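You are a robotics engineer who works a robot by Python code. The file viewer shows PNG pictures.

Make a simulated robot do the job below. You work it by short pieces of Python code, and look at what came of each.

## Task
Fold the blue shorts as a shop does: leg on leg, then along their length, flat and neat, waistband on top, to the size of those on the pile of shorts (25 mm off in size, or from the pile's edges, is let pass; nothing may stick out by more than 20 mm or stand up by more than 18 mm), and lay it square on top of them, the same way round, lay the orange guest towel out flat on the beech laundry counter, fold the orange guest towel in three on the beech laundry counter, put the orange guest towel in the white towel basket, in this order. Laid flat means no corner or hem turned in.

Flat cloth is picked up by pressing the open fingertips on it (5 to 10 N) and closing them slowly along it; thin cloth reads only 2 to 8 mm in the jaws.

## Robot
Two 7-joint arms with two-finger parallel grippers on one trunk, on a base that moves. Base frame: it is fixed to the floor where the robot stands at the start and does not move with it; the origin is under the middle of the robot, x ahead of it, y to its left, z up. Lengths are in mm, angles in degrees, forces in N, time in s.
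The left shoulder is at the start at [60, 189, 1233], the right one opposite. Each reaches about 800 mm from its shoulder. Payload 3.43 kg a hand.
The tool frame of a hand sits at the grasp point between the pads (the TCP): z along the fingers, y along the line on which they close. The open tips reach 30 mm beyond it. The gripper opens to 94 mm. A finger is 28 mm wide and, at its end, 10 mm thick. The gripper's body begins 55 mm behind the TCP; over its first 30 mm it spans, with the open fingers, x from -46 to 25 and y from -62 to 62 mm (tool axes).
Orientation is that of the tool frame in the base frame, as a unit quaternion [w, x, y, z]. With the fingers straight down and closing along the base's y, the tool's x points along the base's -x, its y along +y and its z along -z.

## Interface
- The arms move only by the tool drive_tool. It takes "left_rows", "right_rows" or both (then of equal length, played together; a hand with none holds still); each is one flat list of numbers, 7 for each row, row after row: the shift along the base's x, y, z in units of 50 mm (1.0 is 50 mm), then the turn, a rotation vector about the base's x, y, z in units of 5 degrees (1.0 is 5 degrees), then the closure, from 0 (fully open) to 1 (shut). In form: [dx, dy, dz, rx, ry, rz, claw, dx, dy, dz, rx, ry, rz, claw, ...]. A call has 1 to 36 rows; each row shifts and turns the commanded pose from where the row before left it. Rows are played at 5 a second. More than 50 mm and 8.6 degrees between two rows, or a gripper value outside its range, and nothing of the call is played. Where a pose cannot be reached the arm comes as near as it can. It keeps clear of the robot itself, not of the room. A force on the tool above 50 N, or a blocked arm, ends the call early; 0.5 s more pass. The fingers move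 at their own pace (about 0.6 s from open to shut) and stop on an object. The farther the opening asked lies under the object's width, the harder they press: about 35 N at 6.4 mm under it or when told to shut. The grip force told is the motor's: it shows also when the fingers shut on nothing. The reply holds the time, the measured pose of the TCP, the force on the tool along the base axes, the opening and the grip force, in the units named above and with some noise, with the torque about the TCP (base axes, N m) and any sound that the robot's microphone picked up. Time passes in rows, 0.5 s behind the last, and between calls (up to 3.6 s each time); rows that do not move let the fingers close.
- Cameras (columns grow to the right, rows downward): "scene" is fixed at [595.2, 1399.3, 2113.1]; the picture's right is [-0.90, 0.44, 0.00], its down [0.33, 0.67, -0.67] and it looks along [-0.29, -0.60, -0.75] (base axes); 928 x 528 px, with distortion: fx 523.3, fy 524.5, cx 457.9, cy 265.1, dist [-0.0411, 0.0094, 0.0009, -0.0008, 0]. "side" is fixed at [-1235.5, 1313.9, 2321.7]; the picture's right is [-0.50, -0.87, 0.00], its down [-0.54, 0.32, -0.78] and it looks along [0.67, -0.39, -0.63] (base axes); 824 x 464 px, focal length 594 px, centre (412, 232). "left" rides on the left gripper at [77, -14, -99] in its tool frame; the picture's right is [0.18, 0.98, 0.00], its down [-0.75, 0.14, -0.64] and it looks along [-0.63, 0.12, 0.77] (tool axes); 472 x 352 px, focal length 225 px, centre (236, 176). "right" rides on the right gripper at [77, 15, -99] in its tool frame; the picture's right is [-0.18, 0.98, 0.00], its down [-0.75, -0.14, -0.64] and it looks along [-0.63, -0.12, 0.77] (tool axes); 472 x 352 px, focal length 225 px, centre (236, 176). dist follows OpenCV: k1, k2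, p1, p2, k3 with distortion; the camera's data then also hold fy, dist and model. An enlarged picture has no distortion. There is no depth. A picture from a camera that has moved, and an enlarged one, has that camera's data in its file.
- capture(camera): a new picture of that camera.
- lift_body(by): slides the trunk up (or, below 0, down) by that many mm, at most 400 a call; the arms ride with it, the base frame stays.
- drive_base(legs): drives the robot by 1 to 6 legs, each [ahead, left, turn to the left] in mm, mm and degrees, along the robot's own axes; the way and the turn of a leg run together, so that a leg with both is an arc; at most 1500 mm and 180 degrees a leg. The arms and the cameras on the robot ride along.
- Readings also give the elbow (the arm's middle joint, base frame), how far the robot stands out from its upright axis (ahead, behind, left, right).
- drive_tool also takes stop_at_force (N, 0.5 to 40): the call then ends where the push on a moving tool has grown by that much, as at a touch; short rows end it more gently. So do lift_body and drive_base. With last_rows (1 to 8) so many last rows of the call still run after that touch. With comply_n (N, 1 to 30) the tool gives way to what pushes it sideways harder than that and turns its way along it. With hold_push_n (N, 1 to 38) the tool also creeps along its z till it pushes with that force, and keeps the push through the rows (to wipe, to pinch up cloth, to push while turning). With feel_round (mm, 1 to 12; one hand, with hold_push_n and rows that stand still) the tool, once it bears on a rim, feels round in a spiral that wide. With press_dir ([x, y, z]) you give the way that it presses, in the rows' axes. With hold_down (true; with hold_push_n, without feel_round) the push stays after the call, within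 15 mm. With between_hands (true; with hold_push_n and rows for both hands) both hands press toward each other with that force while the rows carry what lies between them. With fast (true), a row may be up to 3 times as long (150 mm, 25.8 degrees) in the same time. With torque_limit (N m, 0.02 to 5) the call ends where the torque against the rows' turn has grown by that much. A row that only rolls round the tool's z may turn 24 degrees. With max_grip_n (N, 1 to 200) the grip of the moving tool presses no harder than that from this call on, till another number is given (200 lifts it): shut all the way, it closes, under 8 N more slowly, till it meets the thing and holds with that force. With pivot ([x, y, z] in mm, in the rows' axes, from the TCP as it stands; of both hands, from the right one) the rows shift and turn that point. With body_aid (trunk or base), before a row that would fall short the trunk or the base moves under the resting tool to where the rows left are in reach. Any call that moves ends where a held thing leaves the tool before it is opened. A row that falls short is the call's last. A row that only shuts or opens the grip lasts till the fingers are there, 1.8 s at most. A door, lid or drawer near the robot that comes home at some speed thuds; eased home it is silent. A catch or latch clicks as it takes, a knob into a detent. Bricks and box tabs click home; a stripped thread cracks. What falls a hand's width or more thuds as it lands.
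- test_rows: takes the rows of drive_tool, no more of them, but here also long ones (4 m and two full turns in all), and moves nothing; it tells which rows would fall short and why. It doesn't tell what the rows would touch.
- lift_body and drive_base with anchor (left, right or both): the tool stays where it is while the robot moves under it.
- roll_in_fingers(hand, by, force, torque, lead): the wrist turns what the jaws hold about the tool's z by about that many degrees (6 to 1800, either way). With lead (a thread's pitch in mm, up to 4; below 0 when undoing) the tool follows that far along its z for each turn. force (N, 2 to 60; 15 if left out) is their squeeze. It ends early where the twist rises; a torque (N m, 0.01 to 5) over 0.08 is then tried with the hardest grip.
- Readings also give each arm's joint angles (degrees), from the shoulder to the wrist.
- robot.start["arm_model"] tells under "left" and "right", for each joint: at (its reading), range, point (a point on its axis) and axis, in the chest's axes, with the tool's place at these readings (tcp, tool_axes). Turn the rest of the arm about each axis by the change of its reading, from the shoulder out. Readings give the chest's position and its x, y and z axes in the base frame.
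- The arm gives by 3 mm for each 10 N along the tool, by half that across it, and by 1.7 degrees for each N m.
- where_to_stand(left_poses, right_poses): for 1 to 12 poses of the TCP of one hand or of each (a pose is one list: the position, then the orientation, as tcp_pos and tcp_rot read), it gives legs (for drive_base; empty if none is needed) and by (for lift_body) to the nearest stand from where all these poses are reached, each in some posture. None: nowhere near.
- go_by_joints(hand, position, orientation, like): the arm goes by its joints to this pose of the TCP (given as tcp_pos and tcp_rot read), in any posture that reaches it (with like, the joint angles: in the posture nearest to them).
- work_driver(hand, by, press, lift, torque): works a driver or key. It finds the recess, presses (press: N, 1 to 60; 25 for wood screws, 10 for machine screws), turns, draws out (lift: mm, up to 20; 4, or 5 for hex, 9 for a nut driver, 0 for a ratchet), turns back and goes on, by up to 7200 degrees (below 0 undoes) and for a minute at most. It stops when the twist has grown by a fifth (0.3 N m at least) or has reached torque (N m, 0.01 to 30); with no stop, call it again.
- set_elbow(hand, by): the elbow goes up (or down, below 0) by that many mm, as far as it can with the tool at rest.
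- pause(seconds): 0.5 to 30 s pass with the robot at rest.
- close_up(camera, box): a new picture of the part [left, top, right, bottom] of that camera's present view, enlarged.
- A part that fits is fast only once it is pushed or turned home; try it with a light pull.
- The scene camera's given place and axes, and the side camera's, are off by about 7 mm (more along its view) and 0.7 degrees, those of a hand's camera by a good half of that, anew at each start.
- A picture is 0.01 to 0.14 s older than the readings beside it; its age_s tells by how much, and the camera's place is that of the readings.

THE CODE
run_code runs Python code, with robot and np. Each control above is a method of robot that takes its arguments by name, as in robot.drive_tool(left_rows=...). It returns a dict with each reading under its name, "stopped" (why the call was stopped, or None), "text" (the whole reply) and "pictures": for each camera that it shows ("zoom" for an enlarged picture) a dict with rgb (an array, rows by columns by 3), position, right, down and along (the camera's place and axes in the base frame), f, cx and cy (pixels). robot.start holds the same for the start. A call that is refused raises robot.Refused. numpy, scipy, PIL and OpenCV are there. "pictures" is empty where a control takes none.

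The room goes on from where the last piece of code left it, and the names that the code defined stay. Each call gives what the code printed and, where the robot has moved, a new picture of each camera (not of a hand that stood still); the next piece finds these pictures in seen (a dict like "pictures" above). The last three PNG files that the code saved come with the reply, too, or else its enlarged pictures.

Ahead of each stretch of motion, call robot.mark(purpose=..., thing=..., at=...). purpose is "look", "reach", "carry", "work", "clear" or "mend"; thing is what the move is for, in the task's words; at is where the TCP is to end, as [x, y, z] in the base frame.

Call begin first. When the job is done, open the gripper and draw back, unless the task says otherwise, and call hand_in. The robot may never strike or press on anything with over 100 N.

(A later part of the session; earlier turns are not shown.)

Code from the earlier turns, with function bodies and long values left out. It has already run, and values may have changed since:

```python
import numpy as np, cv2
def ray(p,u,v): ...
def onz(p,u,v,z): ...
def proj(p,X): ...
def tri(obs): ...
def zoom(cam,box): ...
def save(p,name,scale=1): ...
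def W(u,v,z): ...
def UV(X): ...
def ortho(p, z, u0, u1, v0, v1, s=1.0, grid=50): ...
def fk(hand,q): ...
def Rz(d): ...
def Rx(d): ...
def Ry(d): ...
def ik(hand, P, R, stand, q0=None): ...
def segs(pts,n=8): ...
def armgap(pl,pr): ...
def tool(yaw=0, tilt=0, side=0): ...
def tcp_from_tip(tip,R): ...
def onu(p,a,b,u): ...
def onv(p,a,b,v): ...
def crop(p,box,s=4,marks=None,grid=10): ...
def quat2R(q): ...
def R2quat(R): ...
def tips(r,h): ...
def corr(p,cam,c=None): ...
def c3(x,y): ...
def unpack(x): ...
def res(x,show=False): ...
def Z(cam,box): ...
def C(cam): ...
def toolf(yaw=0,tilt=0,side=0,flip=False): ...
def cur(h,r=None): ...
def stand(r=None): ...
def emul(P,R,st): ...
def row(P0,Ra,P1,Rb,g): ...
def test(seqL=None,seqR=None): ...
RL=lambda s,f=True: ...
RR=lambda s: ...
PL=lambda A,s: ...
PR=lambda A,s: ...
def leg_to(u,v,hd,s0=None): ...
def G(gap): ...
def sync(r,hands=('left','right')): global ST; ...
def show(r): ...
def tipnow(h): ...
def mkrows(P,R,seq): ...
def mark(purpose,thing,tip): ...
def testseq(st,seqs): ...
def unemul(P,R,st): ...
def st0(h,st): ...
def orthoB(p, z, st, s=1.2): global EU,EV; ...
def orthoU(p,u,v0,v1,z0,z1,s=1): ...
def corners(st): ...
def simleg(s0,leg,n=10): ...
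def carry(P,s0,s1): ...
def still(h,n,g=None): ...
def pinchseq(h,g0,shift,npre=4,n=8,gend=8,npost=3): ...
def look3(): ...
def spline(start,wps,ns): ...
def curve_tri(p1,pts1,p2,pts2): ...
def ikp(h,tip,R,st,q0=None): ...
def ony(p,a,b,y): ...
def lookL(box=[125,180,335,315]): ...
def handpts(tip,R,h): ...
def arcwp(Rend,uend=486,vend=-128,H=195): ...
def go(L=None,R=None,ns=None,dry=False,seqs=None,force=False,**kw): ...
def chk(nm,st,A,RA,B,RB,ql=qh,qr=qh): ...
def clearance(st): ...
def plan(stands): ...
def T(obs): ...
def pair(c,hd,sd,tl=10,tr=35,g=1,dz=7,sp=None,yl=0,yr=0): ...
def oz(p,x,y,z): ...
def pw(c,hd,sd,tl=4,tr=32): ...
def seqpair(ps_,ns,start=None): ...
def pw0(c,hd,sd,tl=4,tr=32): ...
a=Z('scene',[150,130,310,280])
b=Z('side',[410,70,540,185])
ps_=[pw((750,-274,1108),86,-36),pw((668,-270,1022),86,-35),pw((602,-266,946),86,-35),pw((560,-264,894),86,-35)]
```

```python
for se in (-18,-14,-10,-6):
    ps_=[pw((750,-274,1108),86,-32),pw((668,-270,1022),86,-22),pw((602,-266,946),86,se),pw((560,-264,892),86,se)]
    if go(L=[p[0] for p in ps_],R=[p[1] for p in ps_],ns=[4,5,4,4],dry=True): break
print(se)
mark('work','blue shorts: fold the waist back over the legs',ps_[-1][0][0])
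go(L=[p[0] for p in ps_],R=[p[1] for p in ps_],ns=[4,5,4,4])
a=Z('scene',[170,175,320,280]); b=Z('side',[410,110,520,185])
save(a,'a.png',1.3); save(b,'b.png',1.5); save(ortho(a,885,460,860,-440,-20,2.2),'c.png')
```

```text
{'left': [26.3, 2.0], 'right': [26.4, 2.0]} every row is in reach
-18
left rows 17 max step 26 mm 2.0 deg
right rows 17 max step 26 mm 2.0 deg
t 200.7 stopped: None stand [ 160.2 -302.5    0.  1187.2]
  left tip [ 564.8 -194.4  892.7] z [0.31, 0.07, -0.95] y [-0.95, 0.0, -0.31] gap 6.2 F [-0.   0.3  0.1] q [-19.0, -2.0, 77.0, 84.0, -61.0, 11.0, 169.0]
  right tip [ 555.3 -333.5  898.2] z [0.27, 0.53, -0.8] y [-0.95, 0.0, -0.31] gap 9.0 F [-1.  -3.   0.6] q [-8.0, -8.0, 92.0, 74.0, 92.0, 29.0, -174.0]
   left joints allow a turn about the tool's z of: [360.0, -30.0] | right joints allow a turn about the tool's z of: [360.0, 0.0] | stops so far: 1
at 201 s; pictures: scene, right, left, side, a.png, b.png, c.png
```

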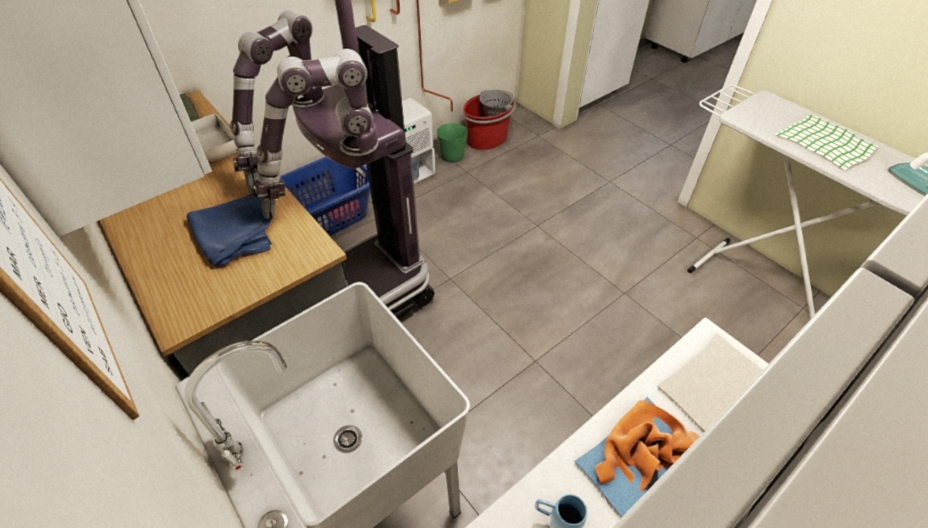

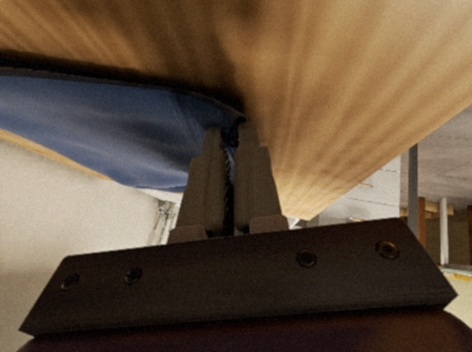

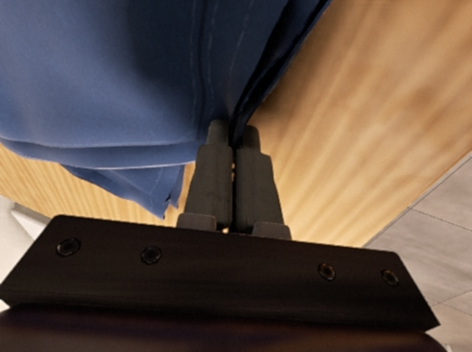

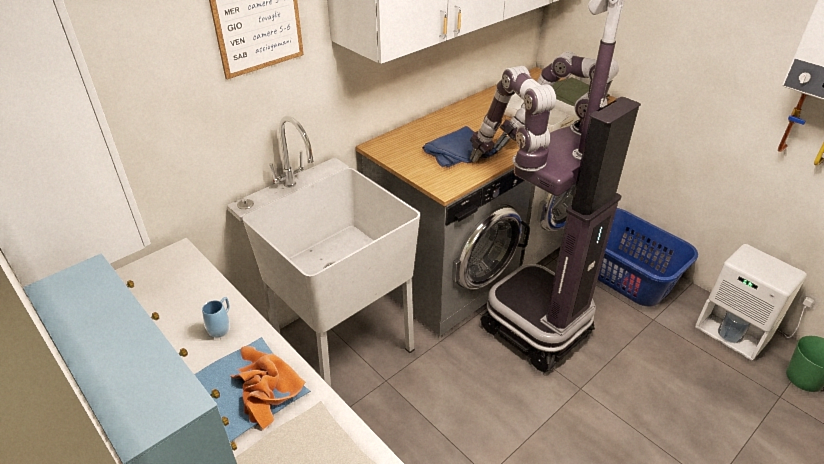

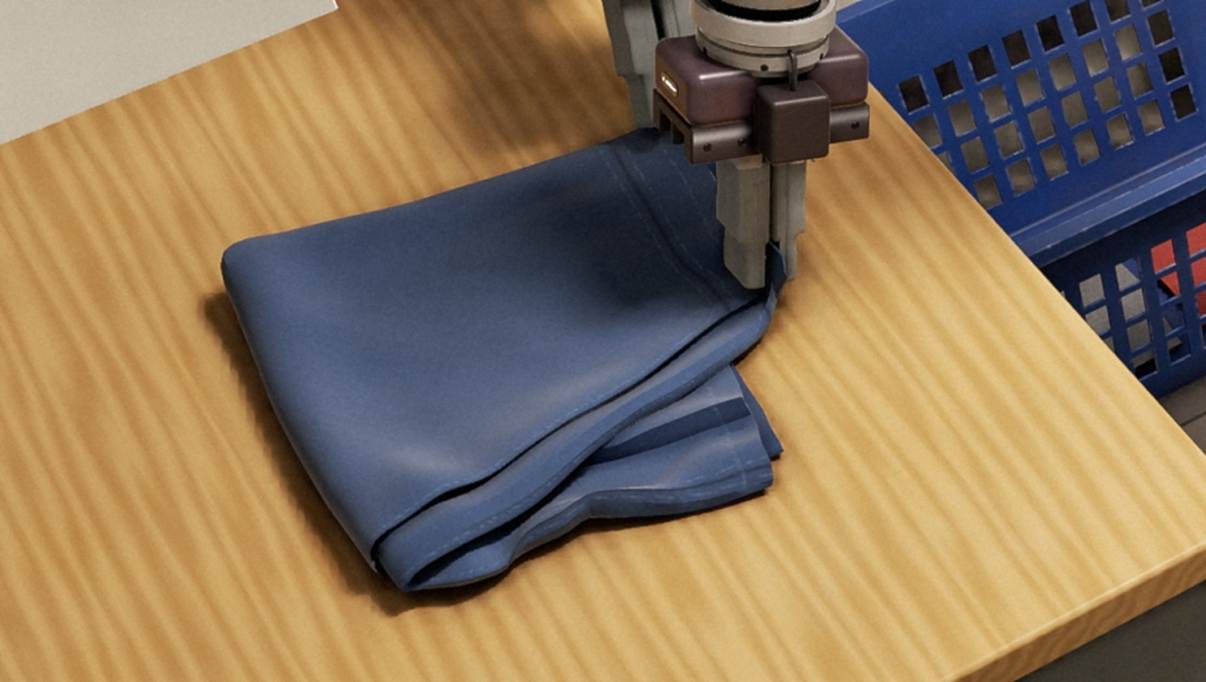

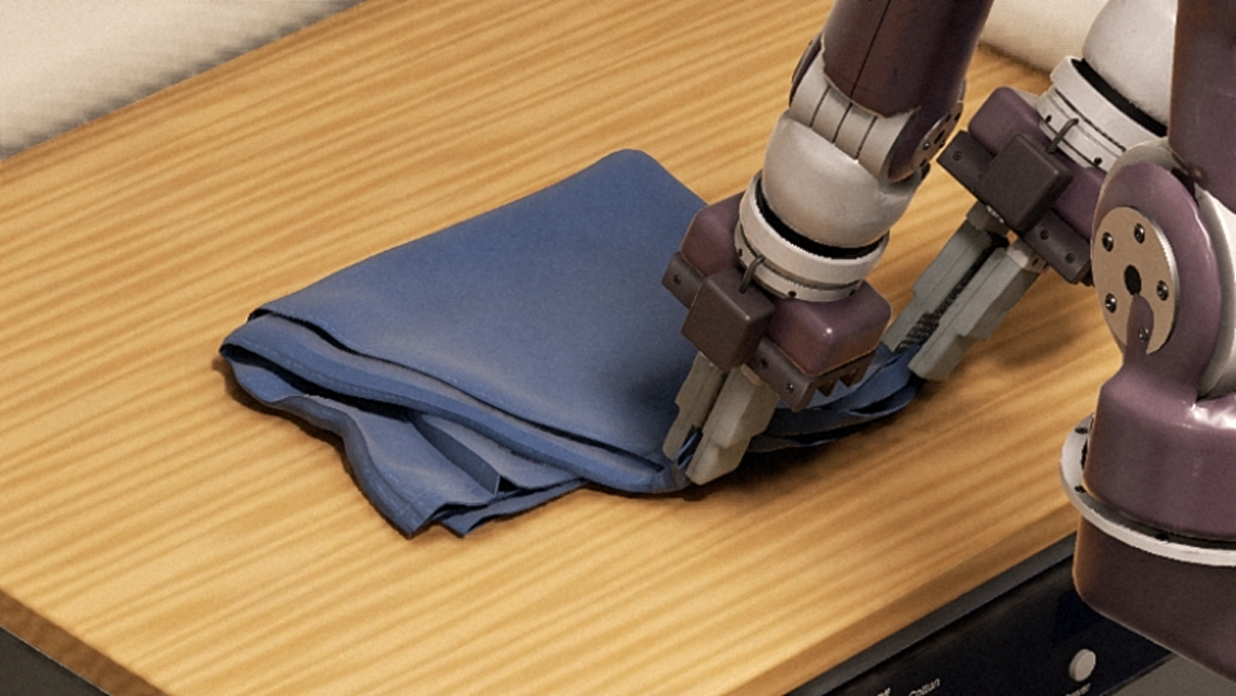

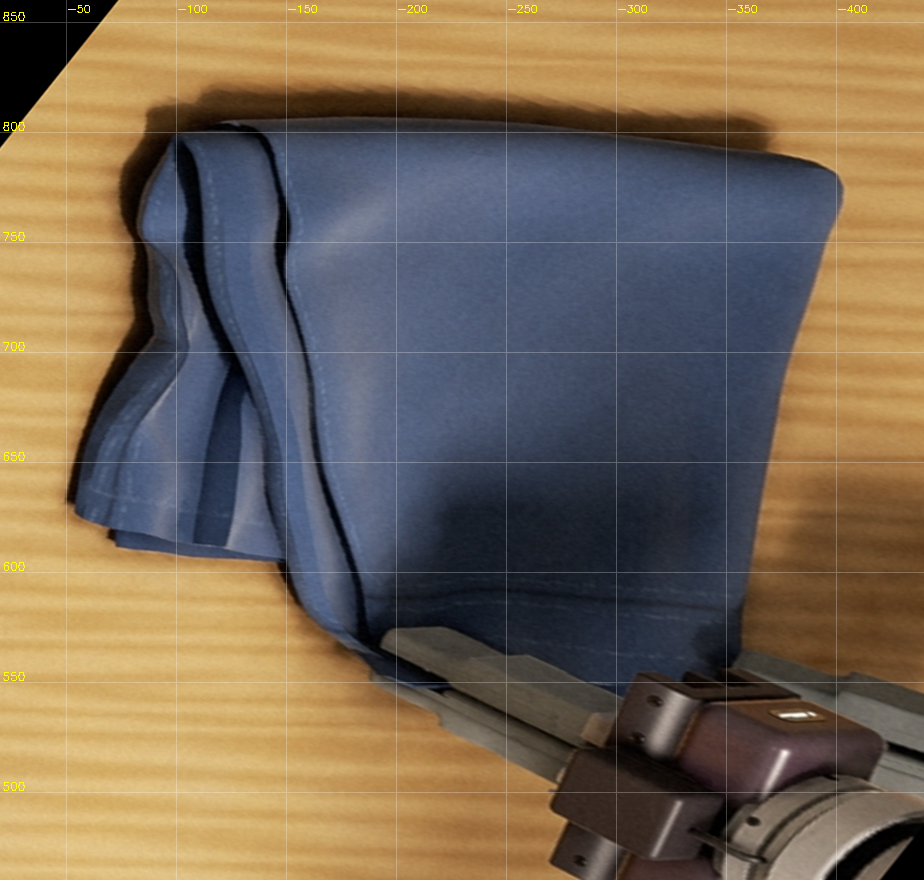

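```python
mark('clear','blue shorts: let the waistband go and brush it flat',(500,-190,950))
def lw(u,z,sd,g,dv=0): 
    L_,R_=pw((u,-264+dv,z),86,sd); return (L_[0],L_[1],g),(R_[0],R_[1],g)
ps_=[lw(554,888,-10,G(14)),lw(543,885,-5,G(32)),lw(495,885,-5,G(32),3),lw(480,905,-3,G(36),4),lw(500,960,0,G(40),4)]
go(L=[p[0] for p in ps_],R=[p[1] for p in ps_],ns=[3,2,5,2,3])
a=Z('scene',[170,175,320,280]); b=Z('side',[410,110,520,185])
save(a,'a.png',1.3); save(b,'b.png',1.5); save(ortho(a,885,460,860,-440,-20,2.2),'c.png')
```

```text
left rows 15 max step 24 mm 2.7 deg
right rows 15 max step 24 mm 2.8 deg
t 204.3 stopped: None stand [ 160.1 -302.5    0.  1194.5]
  left tip [ 504.8 -191.1  960.7] z [-0.0, 0.07, -1.0] y [-1.0, 0.0, 0.0] gap 40.2 F [-0.1  0.4  0.1] q [-18.0, 18.0, 24.0, 120.0, -11.0, 20.0, 117.0]
  right tip [ 496.2 -330.2  965.8] z [-0.0, 0.53, -0.85] y [-1.0, 0.0, 0.0] gap 40.2 F [-1.  -2.2  1.3] q [-8.0, -5.0, 65.0, 97.0, 64.0, 36.0, -139.0]
   left joints allow a turn about the tool's z of: [290.0, -50.0] | right joints allow a turn about the tool's z of: [340.0, -40.0] | stops so far: 1
at 204 s; pictures: scene, right, left, side, a.png, b.png, c.png
```

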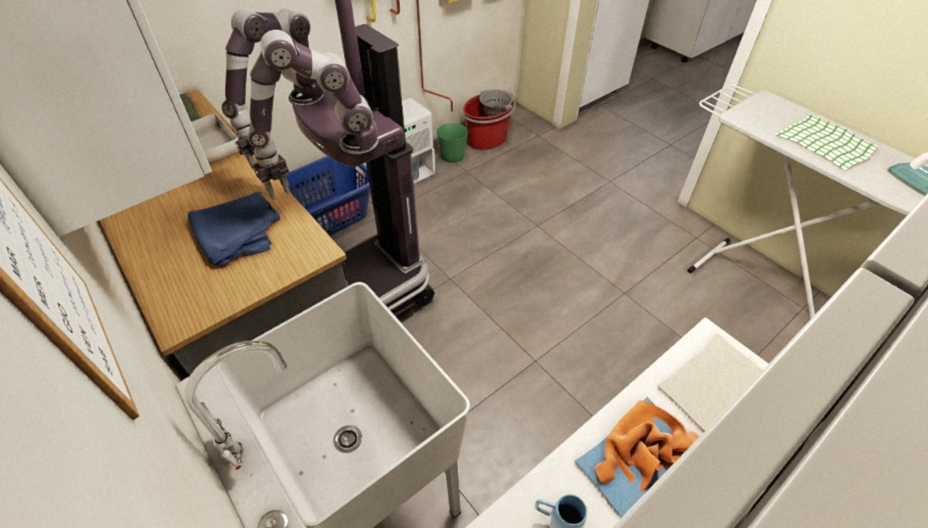

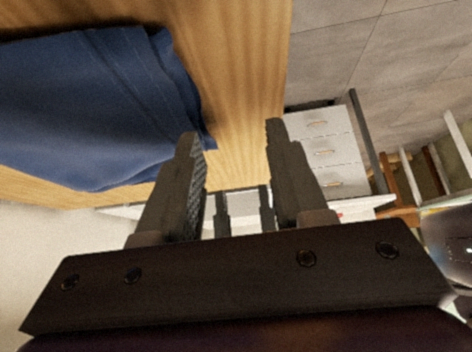

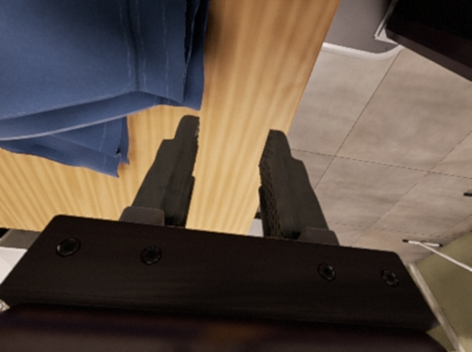

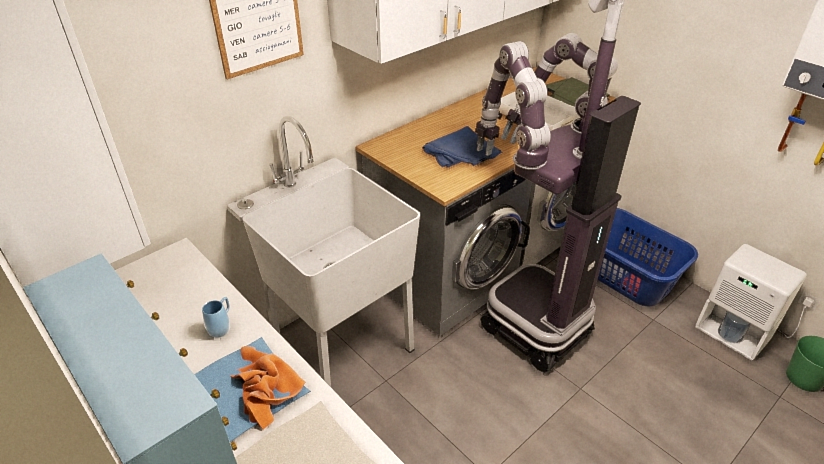

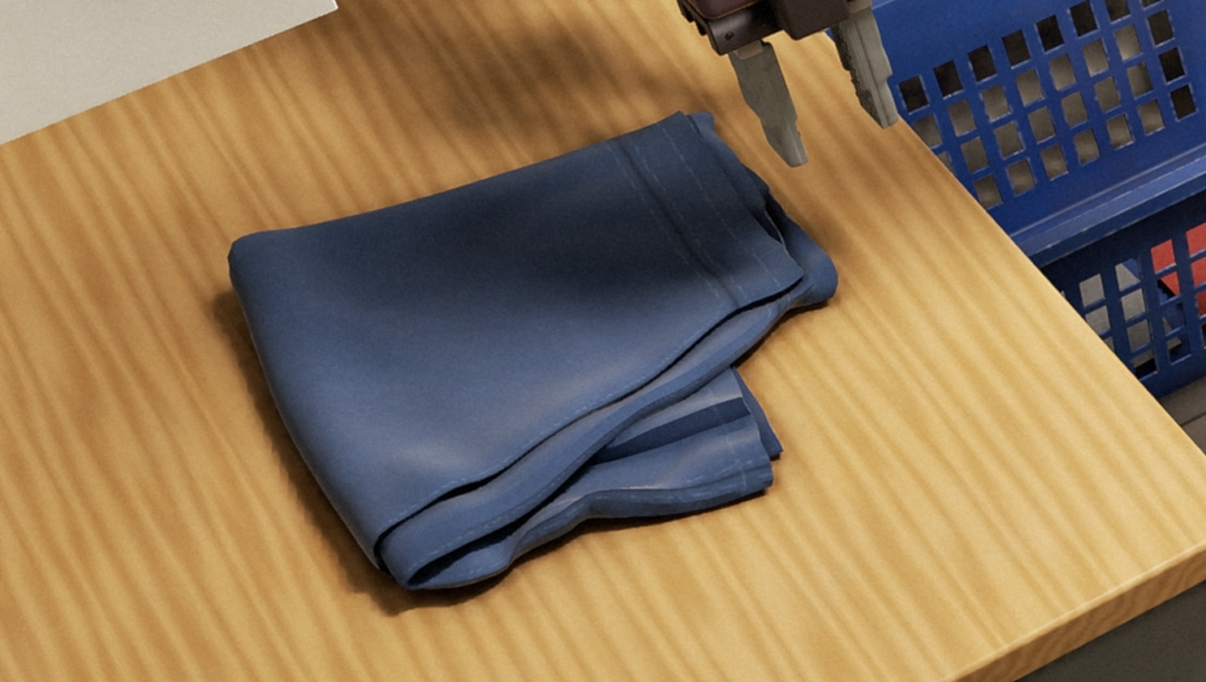

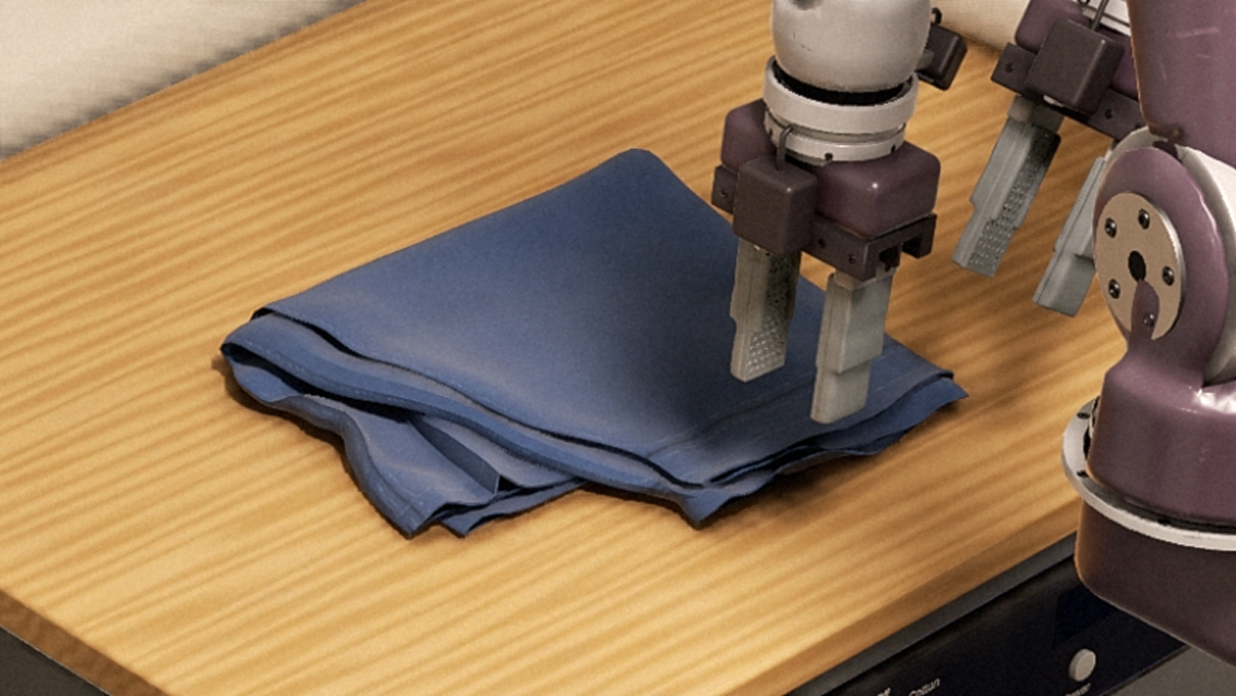

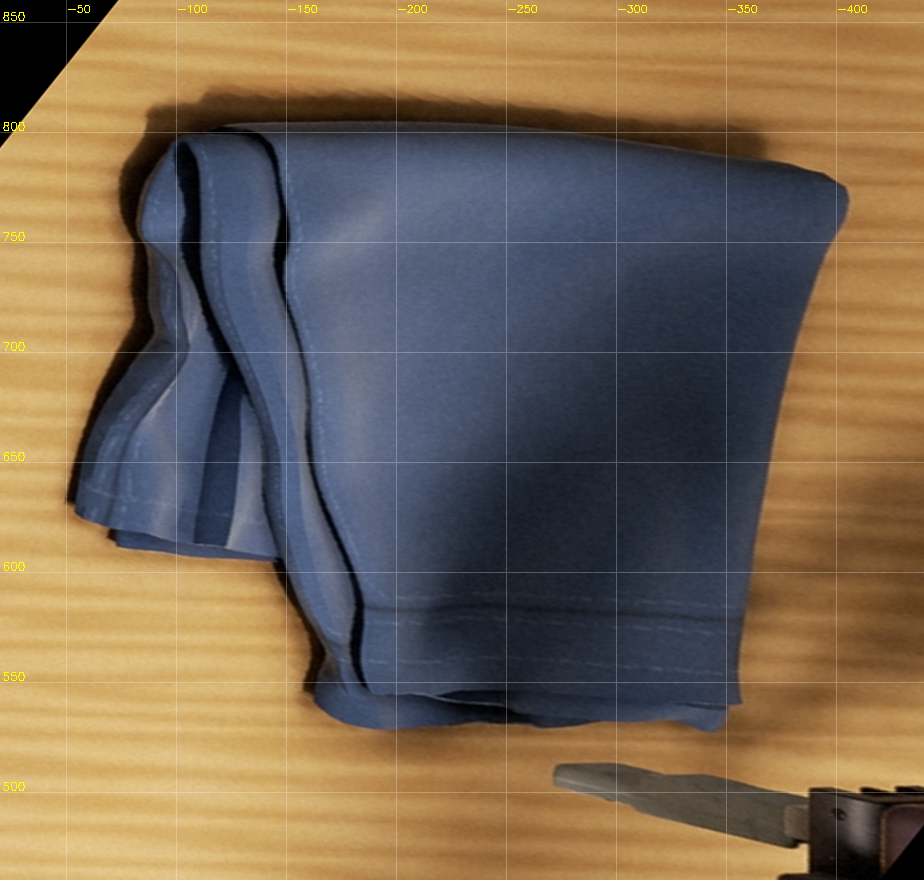

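```python
mark('reach','blue shorts: slide the packet into reach',(622,-178,888))
Lw=[(np.array([590,-182,945.]),tool(88,4,0),G(12)),(np.array([622,-178,905.]),tool(88,4,0),1),(np.array([622,-178,889.]),tool(88,4,0),1)]
Rw=[(np.array([585,-326,950.]),tool(88,29,0),G(12)),(np.array([616,-322,910.]),tool(88,27,0),1),(np.array([616,-322,895.]),tool(88,27,0),1)]
go(L=Lw,R=Rw,ns=[4,3,2])
def slideseq(h,d,npre=3,n=7,npost=0,g=1):
    P,R=cur(h); d=np.array(d,float); s=[(P,R,g)]*npre
    for k in range(1,n+1):
        t=k/n; t=0.5*t+0.5*(3*t*t-2*t**3); s.append((P+d*t,R,g))
    return s+[(P+d,R,g)]*npost
go(seqs={h:slideseq(h,(-66,0,0)) for h in ('left','right')},hold_push_n=5,press_dir=[0,0,-1])
a=Z('scene',[180,175,330,280]); b=Z('side',[420,115,530,190])
save(a,'a.png',1.3); save(b,'b.png',1.5); save(ortho(a,885,420,820,-440,-20,2.2),'c.png')
```

```text
left rows 9 max step 26 mm 0.5 deg
right rows 9 max step 26 mm 0.9 deg
t 206.7 stopped: None stand [ 160.2 -302.5    0.  1194.8]
  left tip [ 621.4 -177.1  887.9] z [0.0, 0.07, -1.0] y [-1.0, 0.03, 0.0] gap 0.0 F [-0.2  0.2  0.8] q [-11.0, 42.0, 20.0, 93.0, -10.0, 25.0, 108.0]
  right tip [ 615.1 -321.9  895.7] z [0.01, 0.45, -0.89] y [-1.0, 0.03, 0.0] gap 0.0 F [-0.8 -2.2  1.7] q [-10.0, 28.0, 53.0, 71.0, 52.0, 34.0, -124.0]
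   left joints allow a turn about the tool's z of: [280.0, -60.0] | right joints allow a turn about the tool's z of: [310.0, -60.0] | stops so far: 1
left rows 10 max step 12 mm 0.0 deg
right rows 10 max step 12 mm 0.0 deg
t 209.3 stopped: None stand [ 160.2 -302.5    0.  1194.8]
  left tip [ 557.4 -177.   884.8] z [0.01, 0.07, -1.0] y [-1.0, 0.03, -0.0] gap 0.0 F [ 1.8 -0.3  4.6] q [-13.0, 33.0, 28.0, 105.0, -16.0, 15.0, 116.0]
  right tip [ 549.5 -321.5  888.6] z [0.01, 0.45, -0.89] y [-1.0, 0.03, 0.0] gap 0.0 F [-0.3 -2.1  1.7] q [-12.0, 15.0, 66.0, 78.0, 64.0, 29.0, -136.0]
   left joints allow a turn about the tool's z of: [290.0, -60.0] | right joints allow a turn about the tool's z of: [340.0, -50.0] | stops so far: 1
at 209 s; pictures: scene, right, left, side, a.png, b.png, c.png
```

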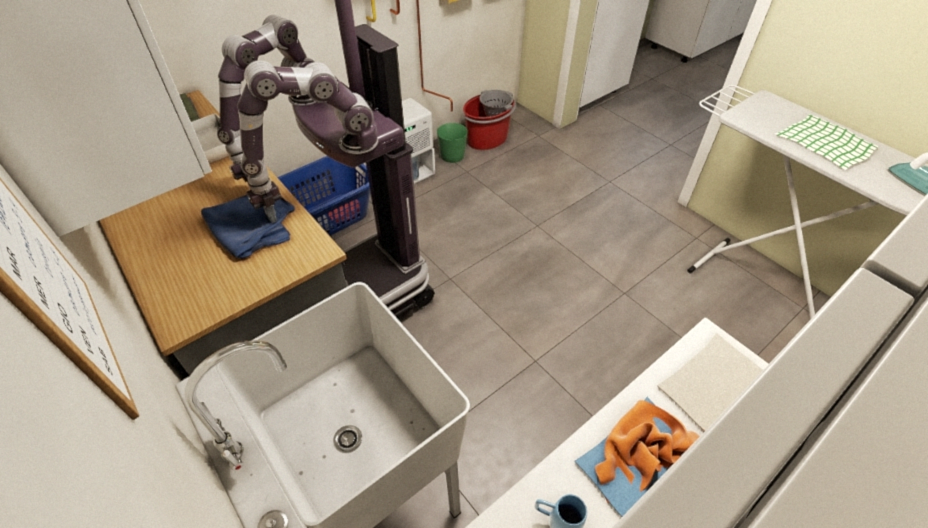

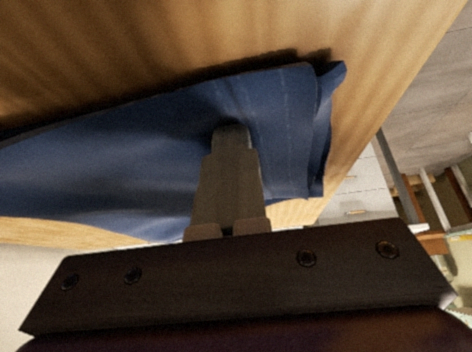

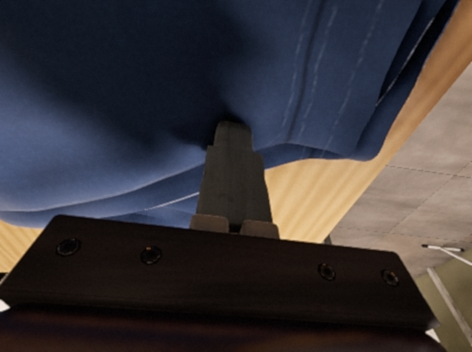

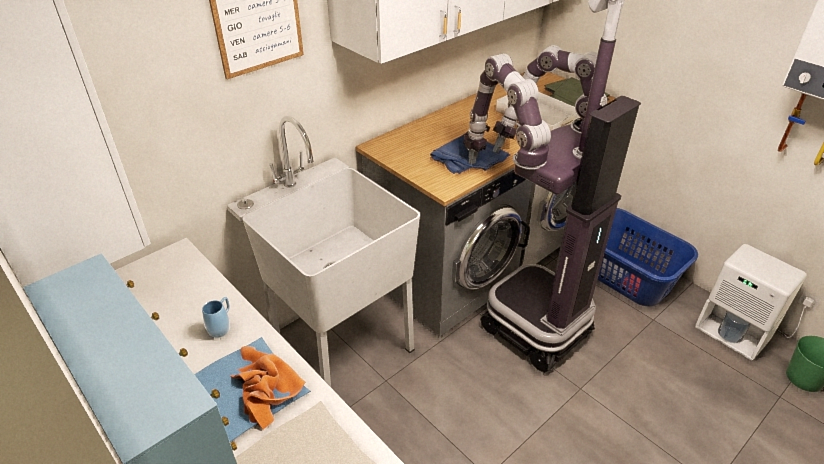

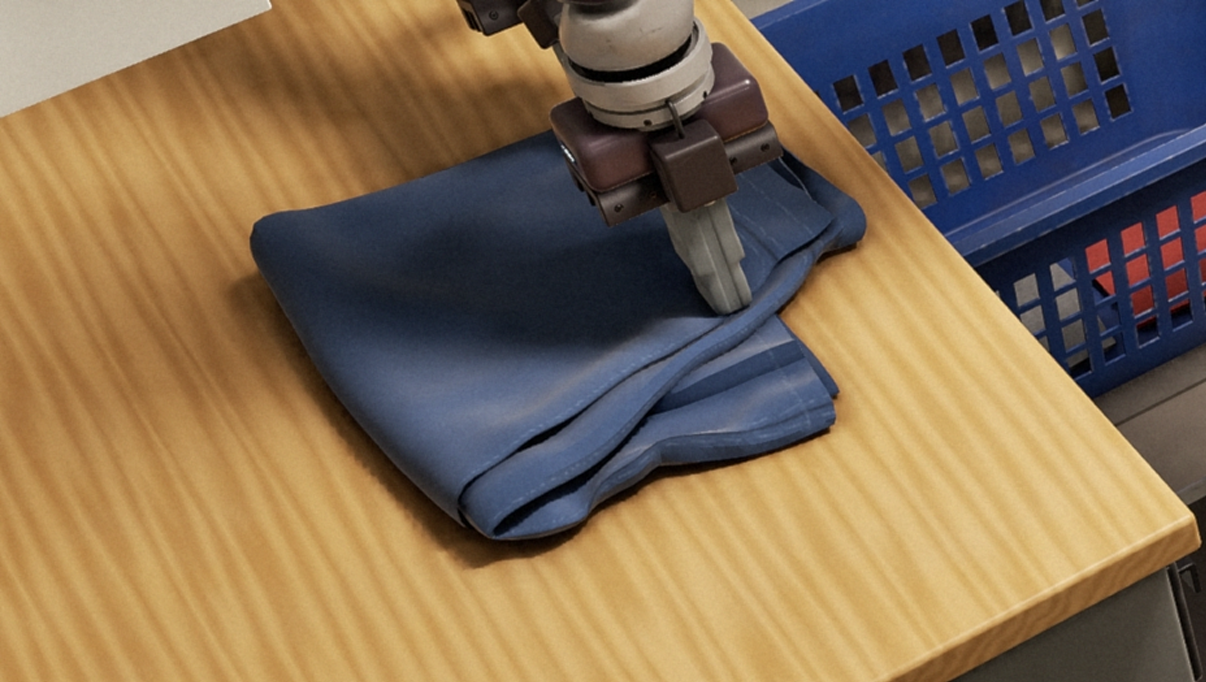

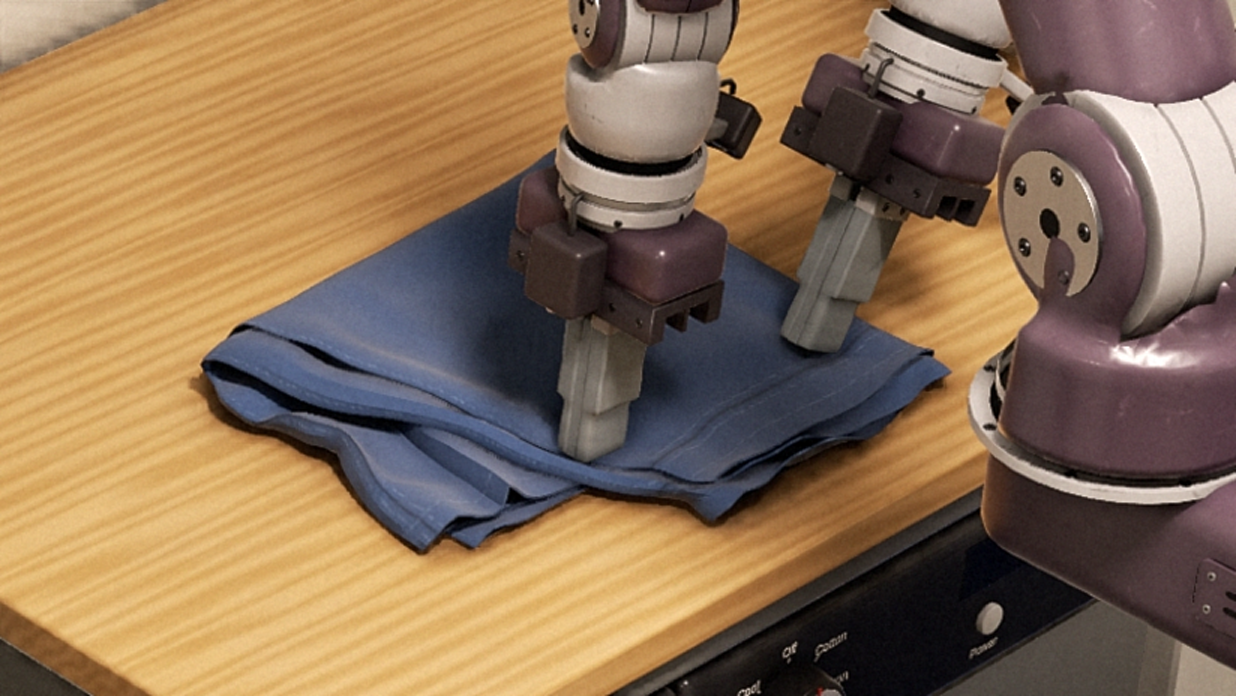

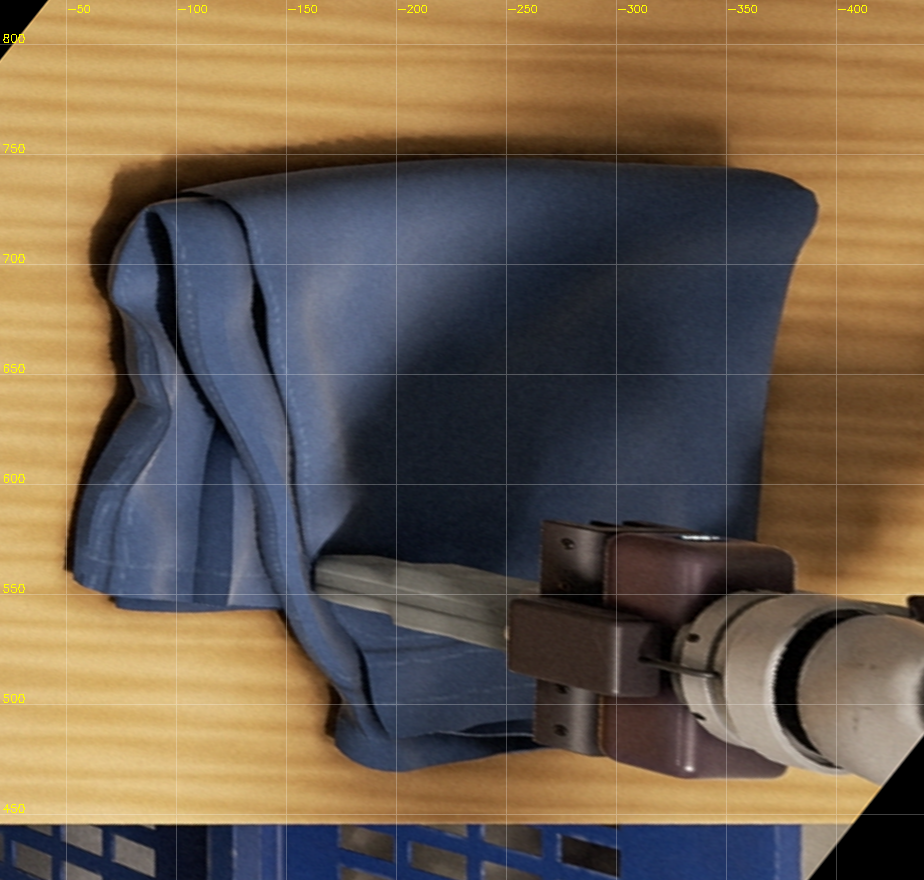

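```python
mark('reach','blue shorts: both ends of the fold',(722,-106,945))
pl,pr=tipnow('left')[0],tipnow('right')[0]
Lw=[(pl+[0,0,28],tool(88,4,0),1),(np.array([640,-140,955.]),tool(91,8,0),G(30)),(np.array([722,-106,950.]),tool(94,12,1),G(52))]
Rw=[(pr+[0,0,28],tool(88,27,0),1),(np.array([635,-328,962.]),tool(89,32,0),G(30)),(np.array([728,-334,956.]),tool(90,35,2),G(52))]
go(L=Lw,R=Rw,ns=[2,4,4])
zr=Z('right',[110,10,370,205]); zl=Z('left',[110,10,370,205]); zs=Z('side',[420,120,520,180]); zc=Z('scene',[190,180,320,275])
save(np.hstack([zl['rgb'],zr['rgb']]),'a.png',1.6); save(zs,'b.png',1.5); save(ortho(zc,885,420,820,-440,-20,2.2),'c.png')
```

```text
left rows 10 max step 31 mm 1.3 deg
right rows 10 max step 30 mm 1.3 deg
t 212.0 stopped: None stand [ 160.1 -302.5    0.  1194.6]
  left tip [ 720.3 -106.3  947.9] z [-0.03, 0.21, -0.98] y [-1.0, -0.06, 0.02] gap 51.9 F [-0.4 -0.   0. ] q [-4.0, 53.0, 9.0, 70.0, -15.0, 52.0, 108.0]
  right tip [ 727.8 -334.   955.5] z [-0.03, 0.57, -0.82] y [-1.0, -0.0, 0.04] gap 52.3 F [-1.1 -2.6  1.6] q [-3.0, 54.0, 17.0, 62.0, 44.0, 56.0, -114.0]
   left joints allow a turn about the tool's z of: [280.0, -60.0] | right joints allow a turn about the tool's z of: [280.0, -50.0] | stops so far: 1
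at 212 s; pictures: scene, right, left, side, a.png, b.png, c.png
```

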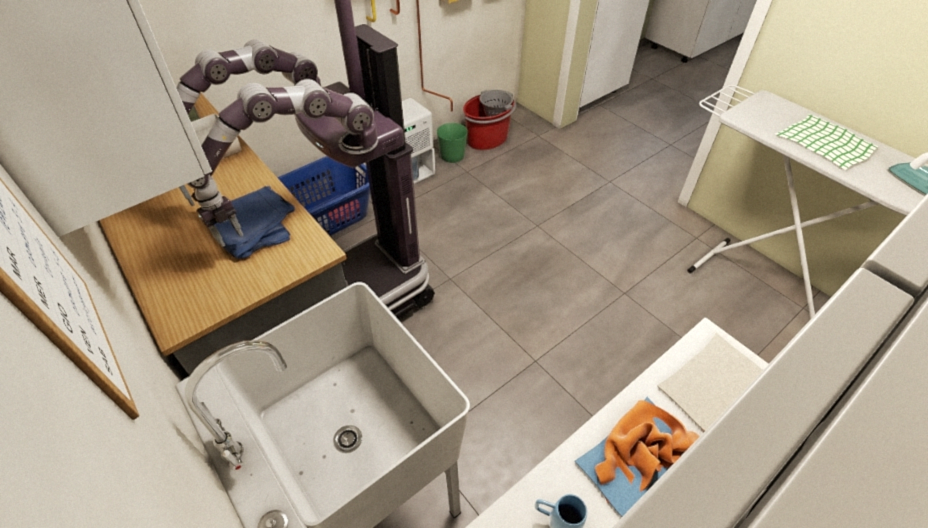

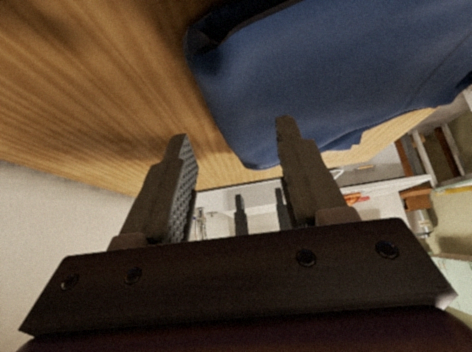

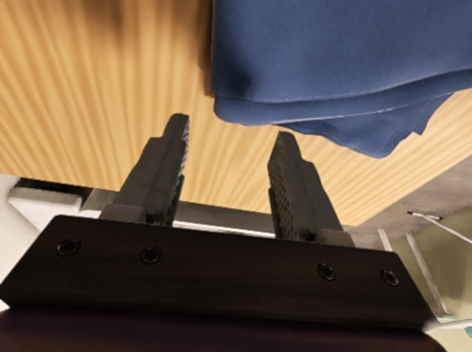

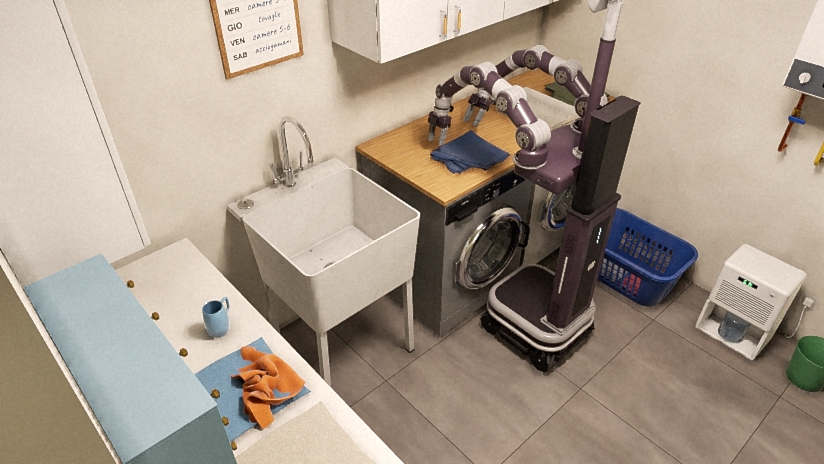

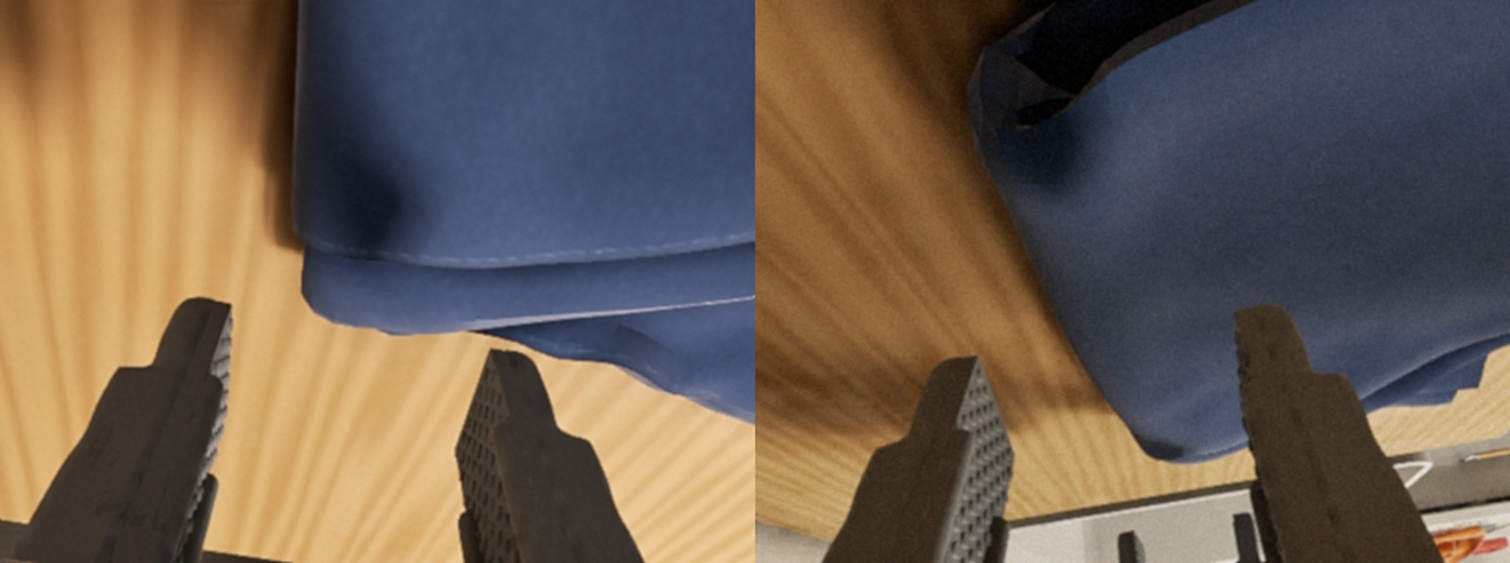

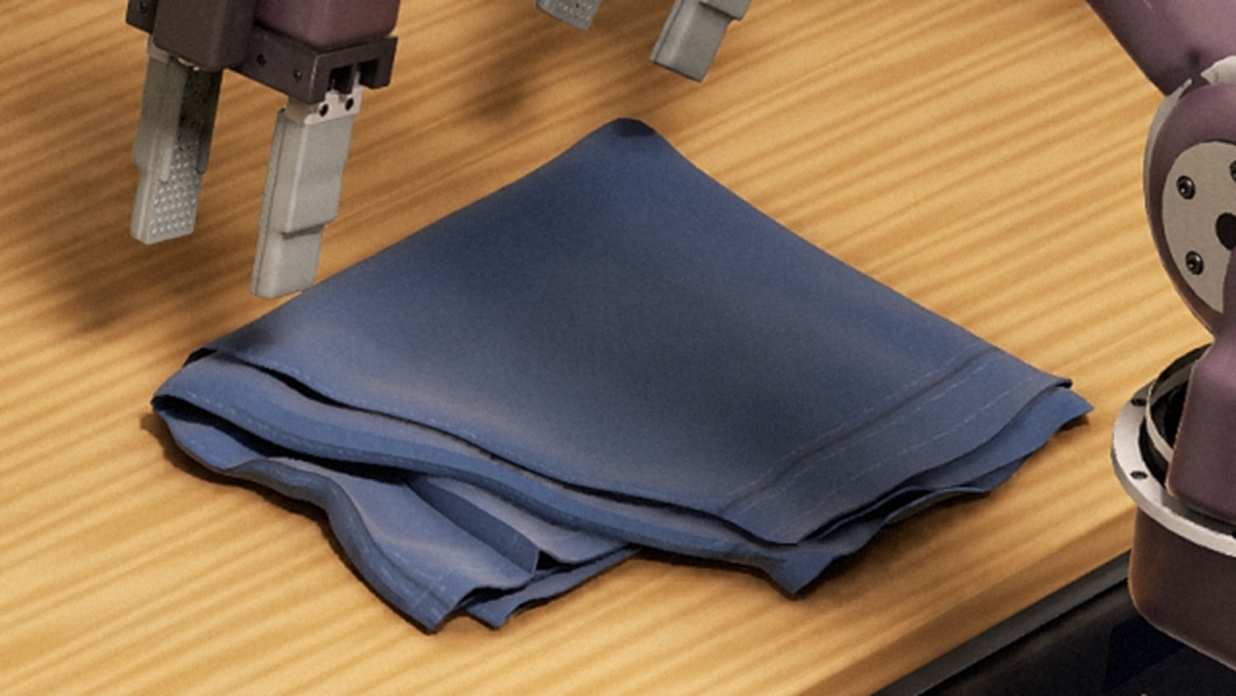

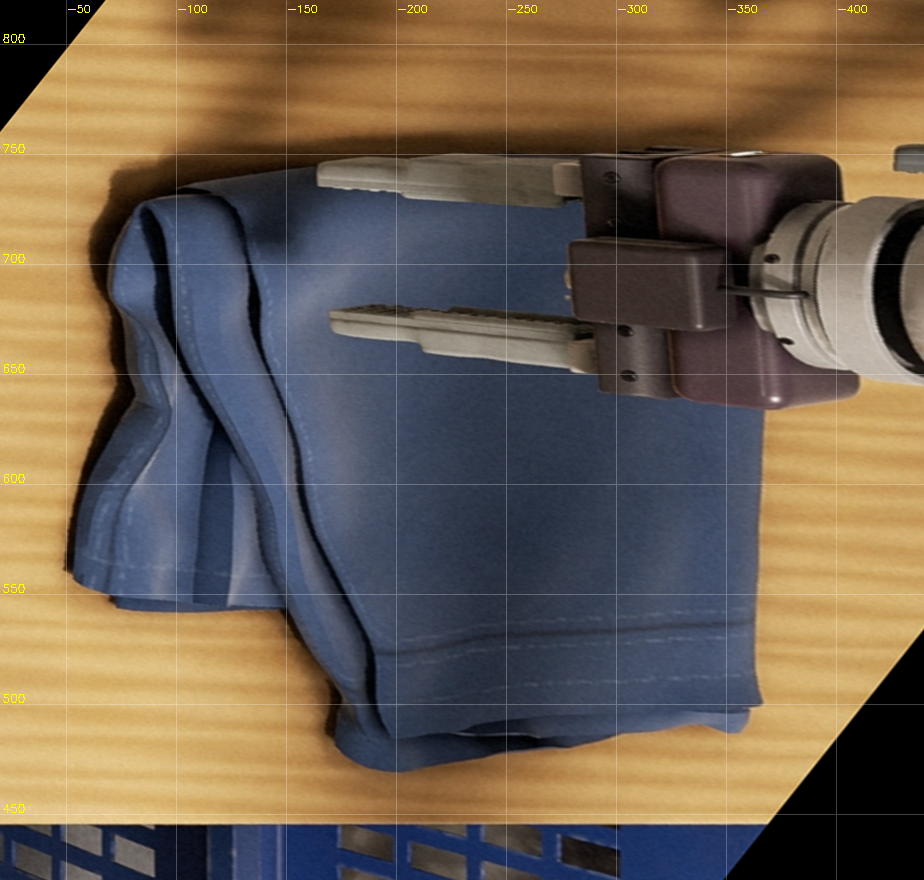

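```python
def oc(u,v,z=885):  # pixel in zc of an ortho point
    p=proj(zc,np.array([W(u,v,z)]))[0]; return (zc,p[0],p[1])
S=lambda x,y:(zs,x/1.5,y/1.5)
PK={}
for nm,o in [('B fold top',[oc(728,-122),S(212,350),(zl,325/1.6,252/1.6)]),('T fold end',[oc(727,-87),S(153,403)]),('crotch top',[oc(730,-391),S(630,119),(zr,(1020-755)/1.6,128/1.6)]),('B waist out',[oc(485,-197),S(797,543)]),('T waist out',[oc(484,-172),S(793,596)]),('B waist in',[oc(499,-366),S(1071,381)]),('inner waist in',[oc(488,-355),S(1092,408)]),('T hem',[oc(558,-53),S(430,630)]),('B hem',[oc(544,-73),S(498,626)]),('pleat',[oc(546,-124),S(537,553)])]:
    PK[nm]=T(o)[0]; print(nm,*T(o))
for x,y in [(296,20),(295,200),(303,290)]: print('L apex',[oz(zl,x/1.6,y/1.6,z_) for z_ in (885,895)])
for x,y in [(968,90),(1000,200),(1060,330)]: print('R apex',[oz(zr,(x-755)/1.6,y/1.6,z_) for z_ in (888,898)])
```

```text
B fold top [ 728.2 -104.2  903.8] [2.8, 2.7, 1.3]
T fold end [728.2 -76.6 893.2] [1.0, 1.0]
crotch top [ 734.6 -358.7  908.1] [1.9, 4.0, 3.0]
B waist out [ 488.5 -184.8  896.1] [0.5, 0.5]
T waist out [ 482.1 -178.4  879. ] [0.4, 0.4]
B waist in [ 500.7 -359.4  890.8] [0.6, 0.6]
inner waist in [ 487.6 -357.3  884.7] [1.2, 1.2]
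T hem [556.8 -57.6 880. ] [0.5, 0.5]
B hem [542.4 -79.3 879. ] [0.1, 0.1]
pleat [ 549.8 -107.8  897.3] [1.7, 1.7]
L apex [array([ 743.9, -146.6,  885. ]), array([ 743.6, -149.9,  895. ])]
L apex [array([ 737.3, -104.3,  885. ]), array([ 737.4, -110.1,  895. ])]
L apex [array([730.2, -75.5, 885. ]), array([730.7, -83. , 895. ])]
R apex [array([ 744.6, -355.9,  888. ]), array([ 742. , -364.7,  898. ])]
R apex [array([ 749.1, -319.6,  888. ]), array([ 746.2, -331.2,  898. ])]
R apex [array([ 750.2, -242.3,  888. ]), array([ 747.2, -259.9,  898. ])]
at 212 s; pictures: none, as the robot has not moved
```

```python
mark('reach','blue shorts: pinch both ends of the fold',(708,-110,884))
for sr in (7,5,3,1):
    Lw=[(np.array([745,-109,918.]),tool(95,12,2),G(46)),(np.array([744,-109,901.]),tool(95,12,3),G(44)),(np.array([727,-110,887.]),tool(95,12,6),G(44))]
    Rw=[(np.array([752,-328,928.]),tool(90,35,sr-4),G(46)),(np.array([753,-326,910.]),tool(90,35,sr-3),G(44)),(np.array([738,-326,893.]),tool(90,35,sr),G(44))]
    if go(L=Lw,R=Rw,ns=[3,2,4],dry=True): break
print(sr)
go(L=Lw,R=Rw,ns=[3,2,4])
zr=Z('right',[110,40,370,235]); zl=Z('left',[110,40,370,235]); zs=Z('side',[420,120,520,180])
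save(np.hstack([zl['rgb'],zr['rgb']]),'a.png',1.5); save(zs,'b.png',1.4)
```

```text
{'left': [15.9, 0.8], 'right': [15.0, 0.8]} left hand would fall short: row 4 (row 4: joint 6 at its end (1 is at the shoulder); short by 9.0 mm and 1.0 degrees; the last pose is in reach with the trunk moved by 50.0 mm; with body_aid the robot looks for a place from which the rows are in reach)
right hand would fall short: row 2, 4 (row 2: joint 3, 6 at its end (1 is at the shoulder); short by 9.0 mm and 1.0 degrees; another posture of the arm reaches the last pose; with body_aid the robot looks for a place from which the rows are in reach)
{'left': [15.9, 0.8], 'right': [14.8, 0.8]} left hand would fall short: row 4 (row 4: joint 6 at its end (1 is at the shoulder); short by 9.0 mm and 1.0 degrees; the last pose is in reach with the trunk moved by 50.0 mm; with body_aid the robot looks for a place from which the rows are in reach)
right hand would fall short: row 5 (row 5: joint 6 at its end (1 is at the shoulder); short by 8.0 mm and 1.0 degrees; another posture of the arm reaches the last pose; with body_aid the robot looks for a place from which the rows are in reach)
{'left': [15.9, 0.8], 'right': [14.6, 1.0]} left hand would fall short: row 4 (row 4: joint 6 at its end (1 is at the shoulder); short by 9.0 mm and 1.0 degrees; the last pose is in reach with the trunk moved by 50.0 mm; with body_aid the robot looks for a place from which the rows are in reach)
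{'left': [15.9, 0.8], 'right': [14.4, 1.7]} left hand would fall short: row 4 (row 4: joint 6 at its end (1 is at the shoulder); short by 9.0 mm and 1.0 degrees; the last pose is in reach with the trunk moved by 50.0 mm; with body_aid the robot looks for a place from which the rows are in reach)
1
{'left': [15.9, 0.8], 'right': [14.4, 1.7]} left hand would fall short: row 4 (row 4: joint 6 at its end (1 is at the shoulder); short by 9.0 mm and 1.0 degrees; the last pose is in reach with the trunk moved by 50.0 mm; with body_aid the robot looks for a place from which the rows are in reach)
Traceback (most recent call last):
  File "code114", line 8, in <module>
    go(L=Lw,R=Rw,ns=[3,2,4])
    ~~^^^^^^^^^^^^^^^^^^^^^^
  File "code55", line 11, in go
    raise RuntimeError('not run')
RuntimeError: not run
at 212 s; pictures: scene, side
```

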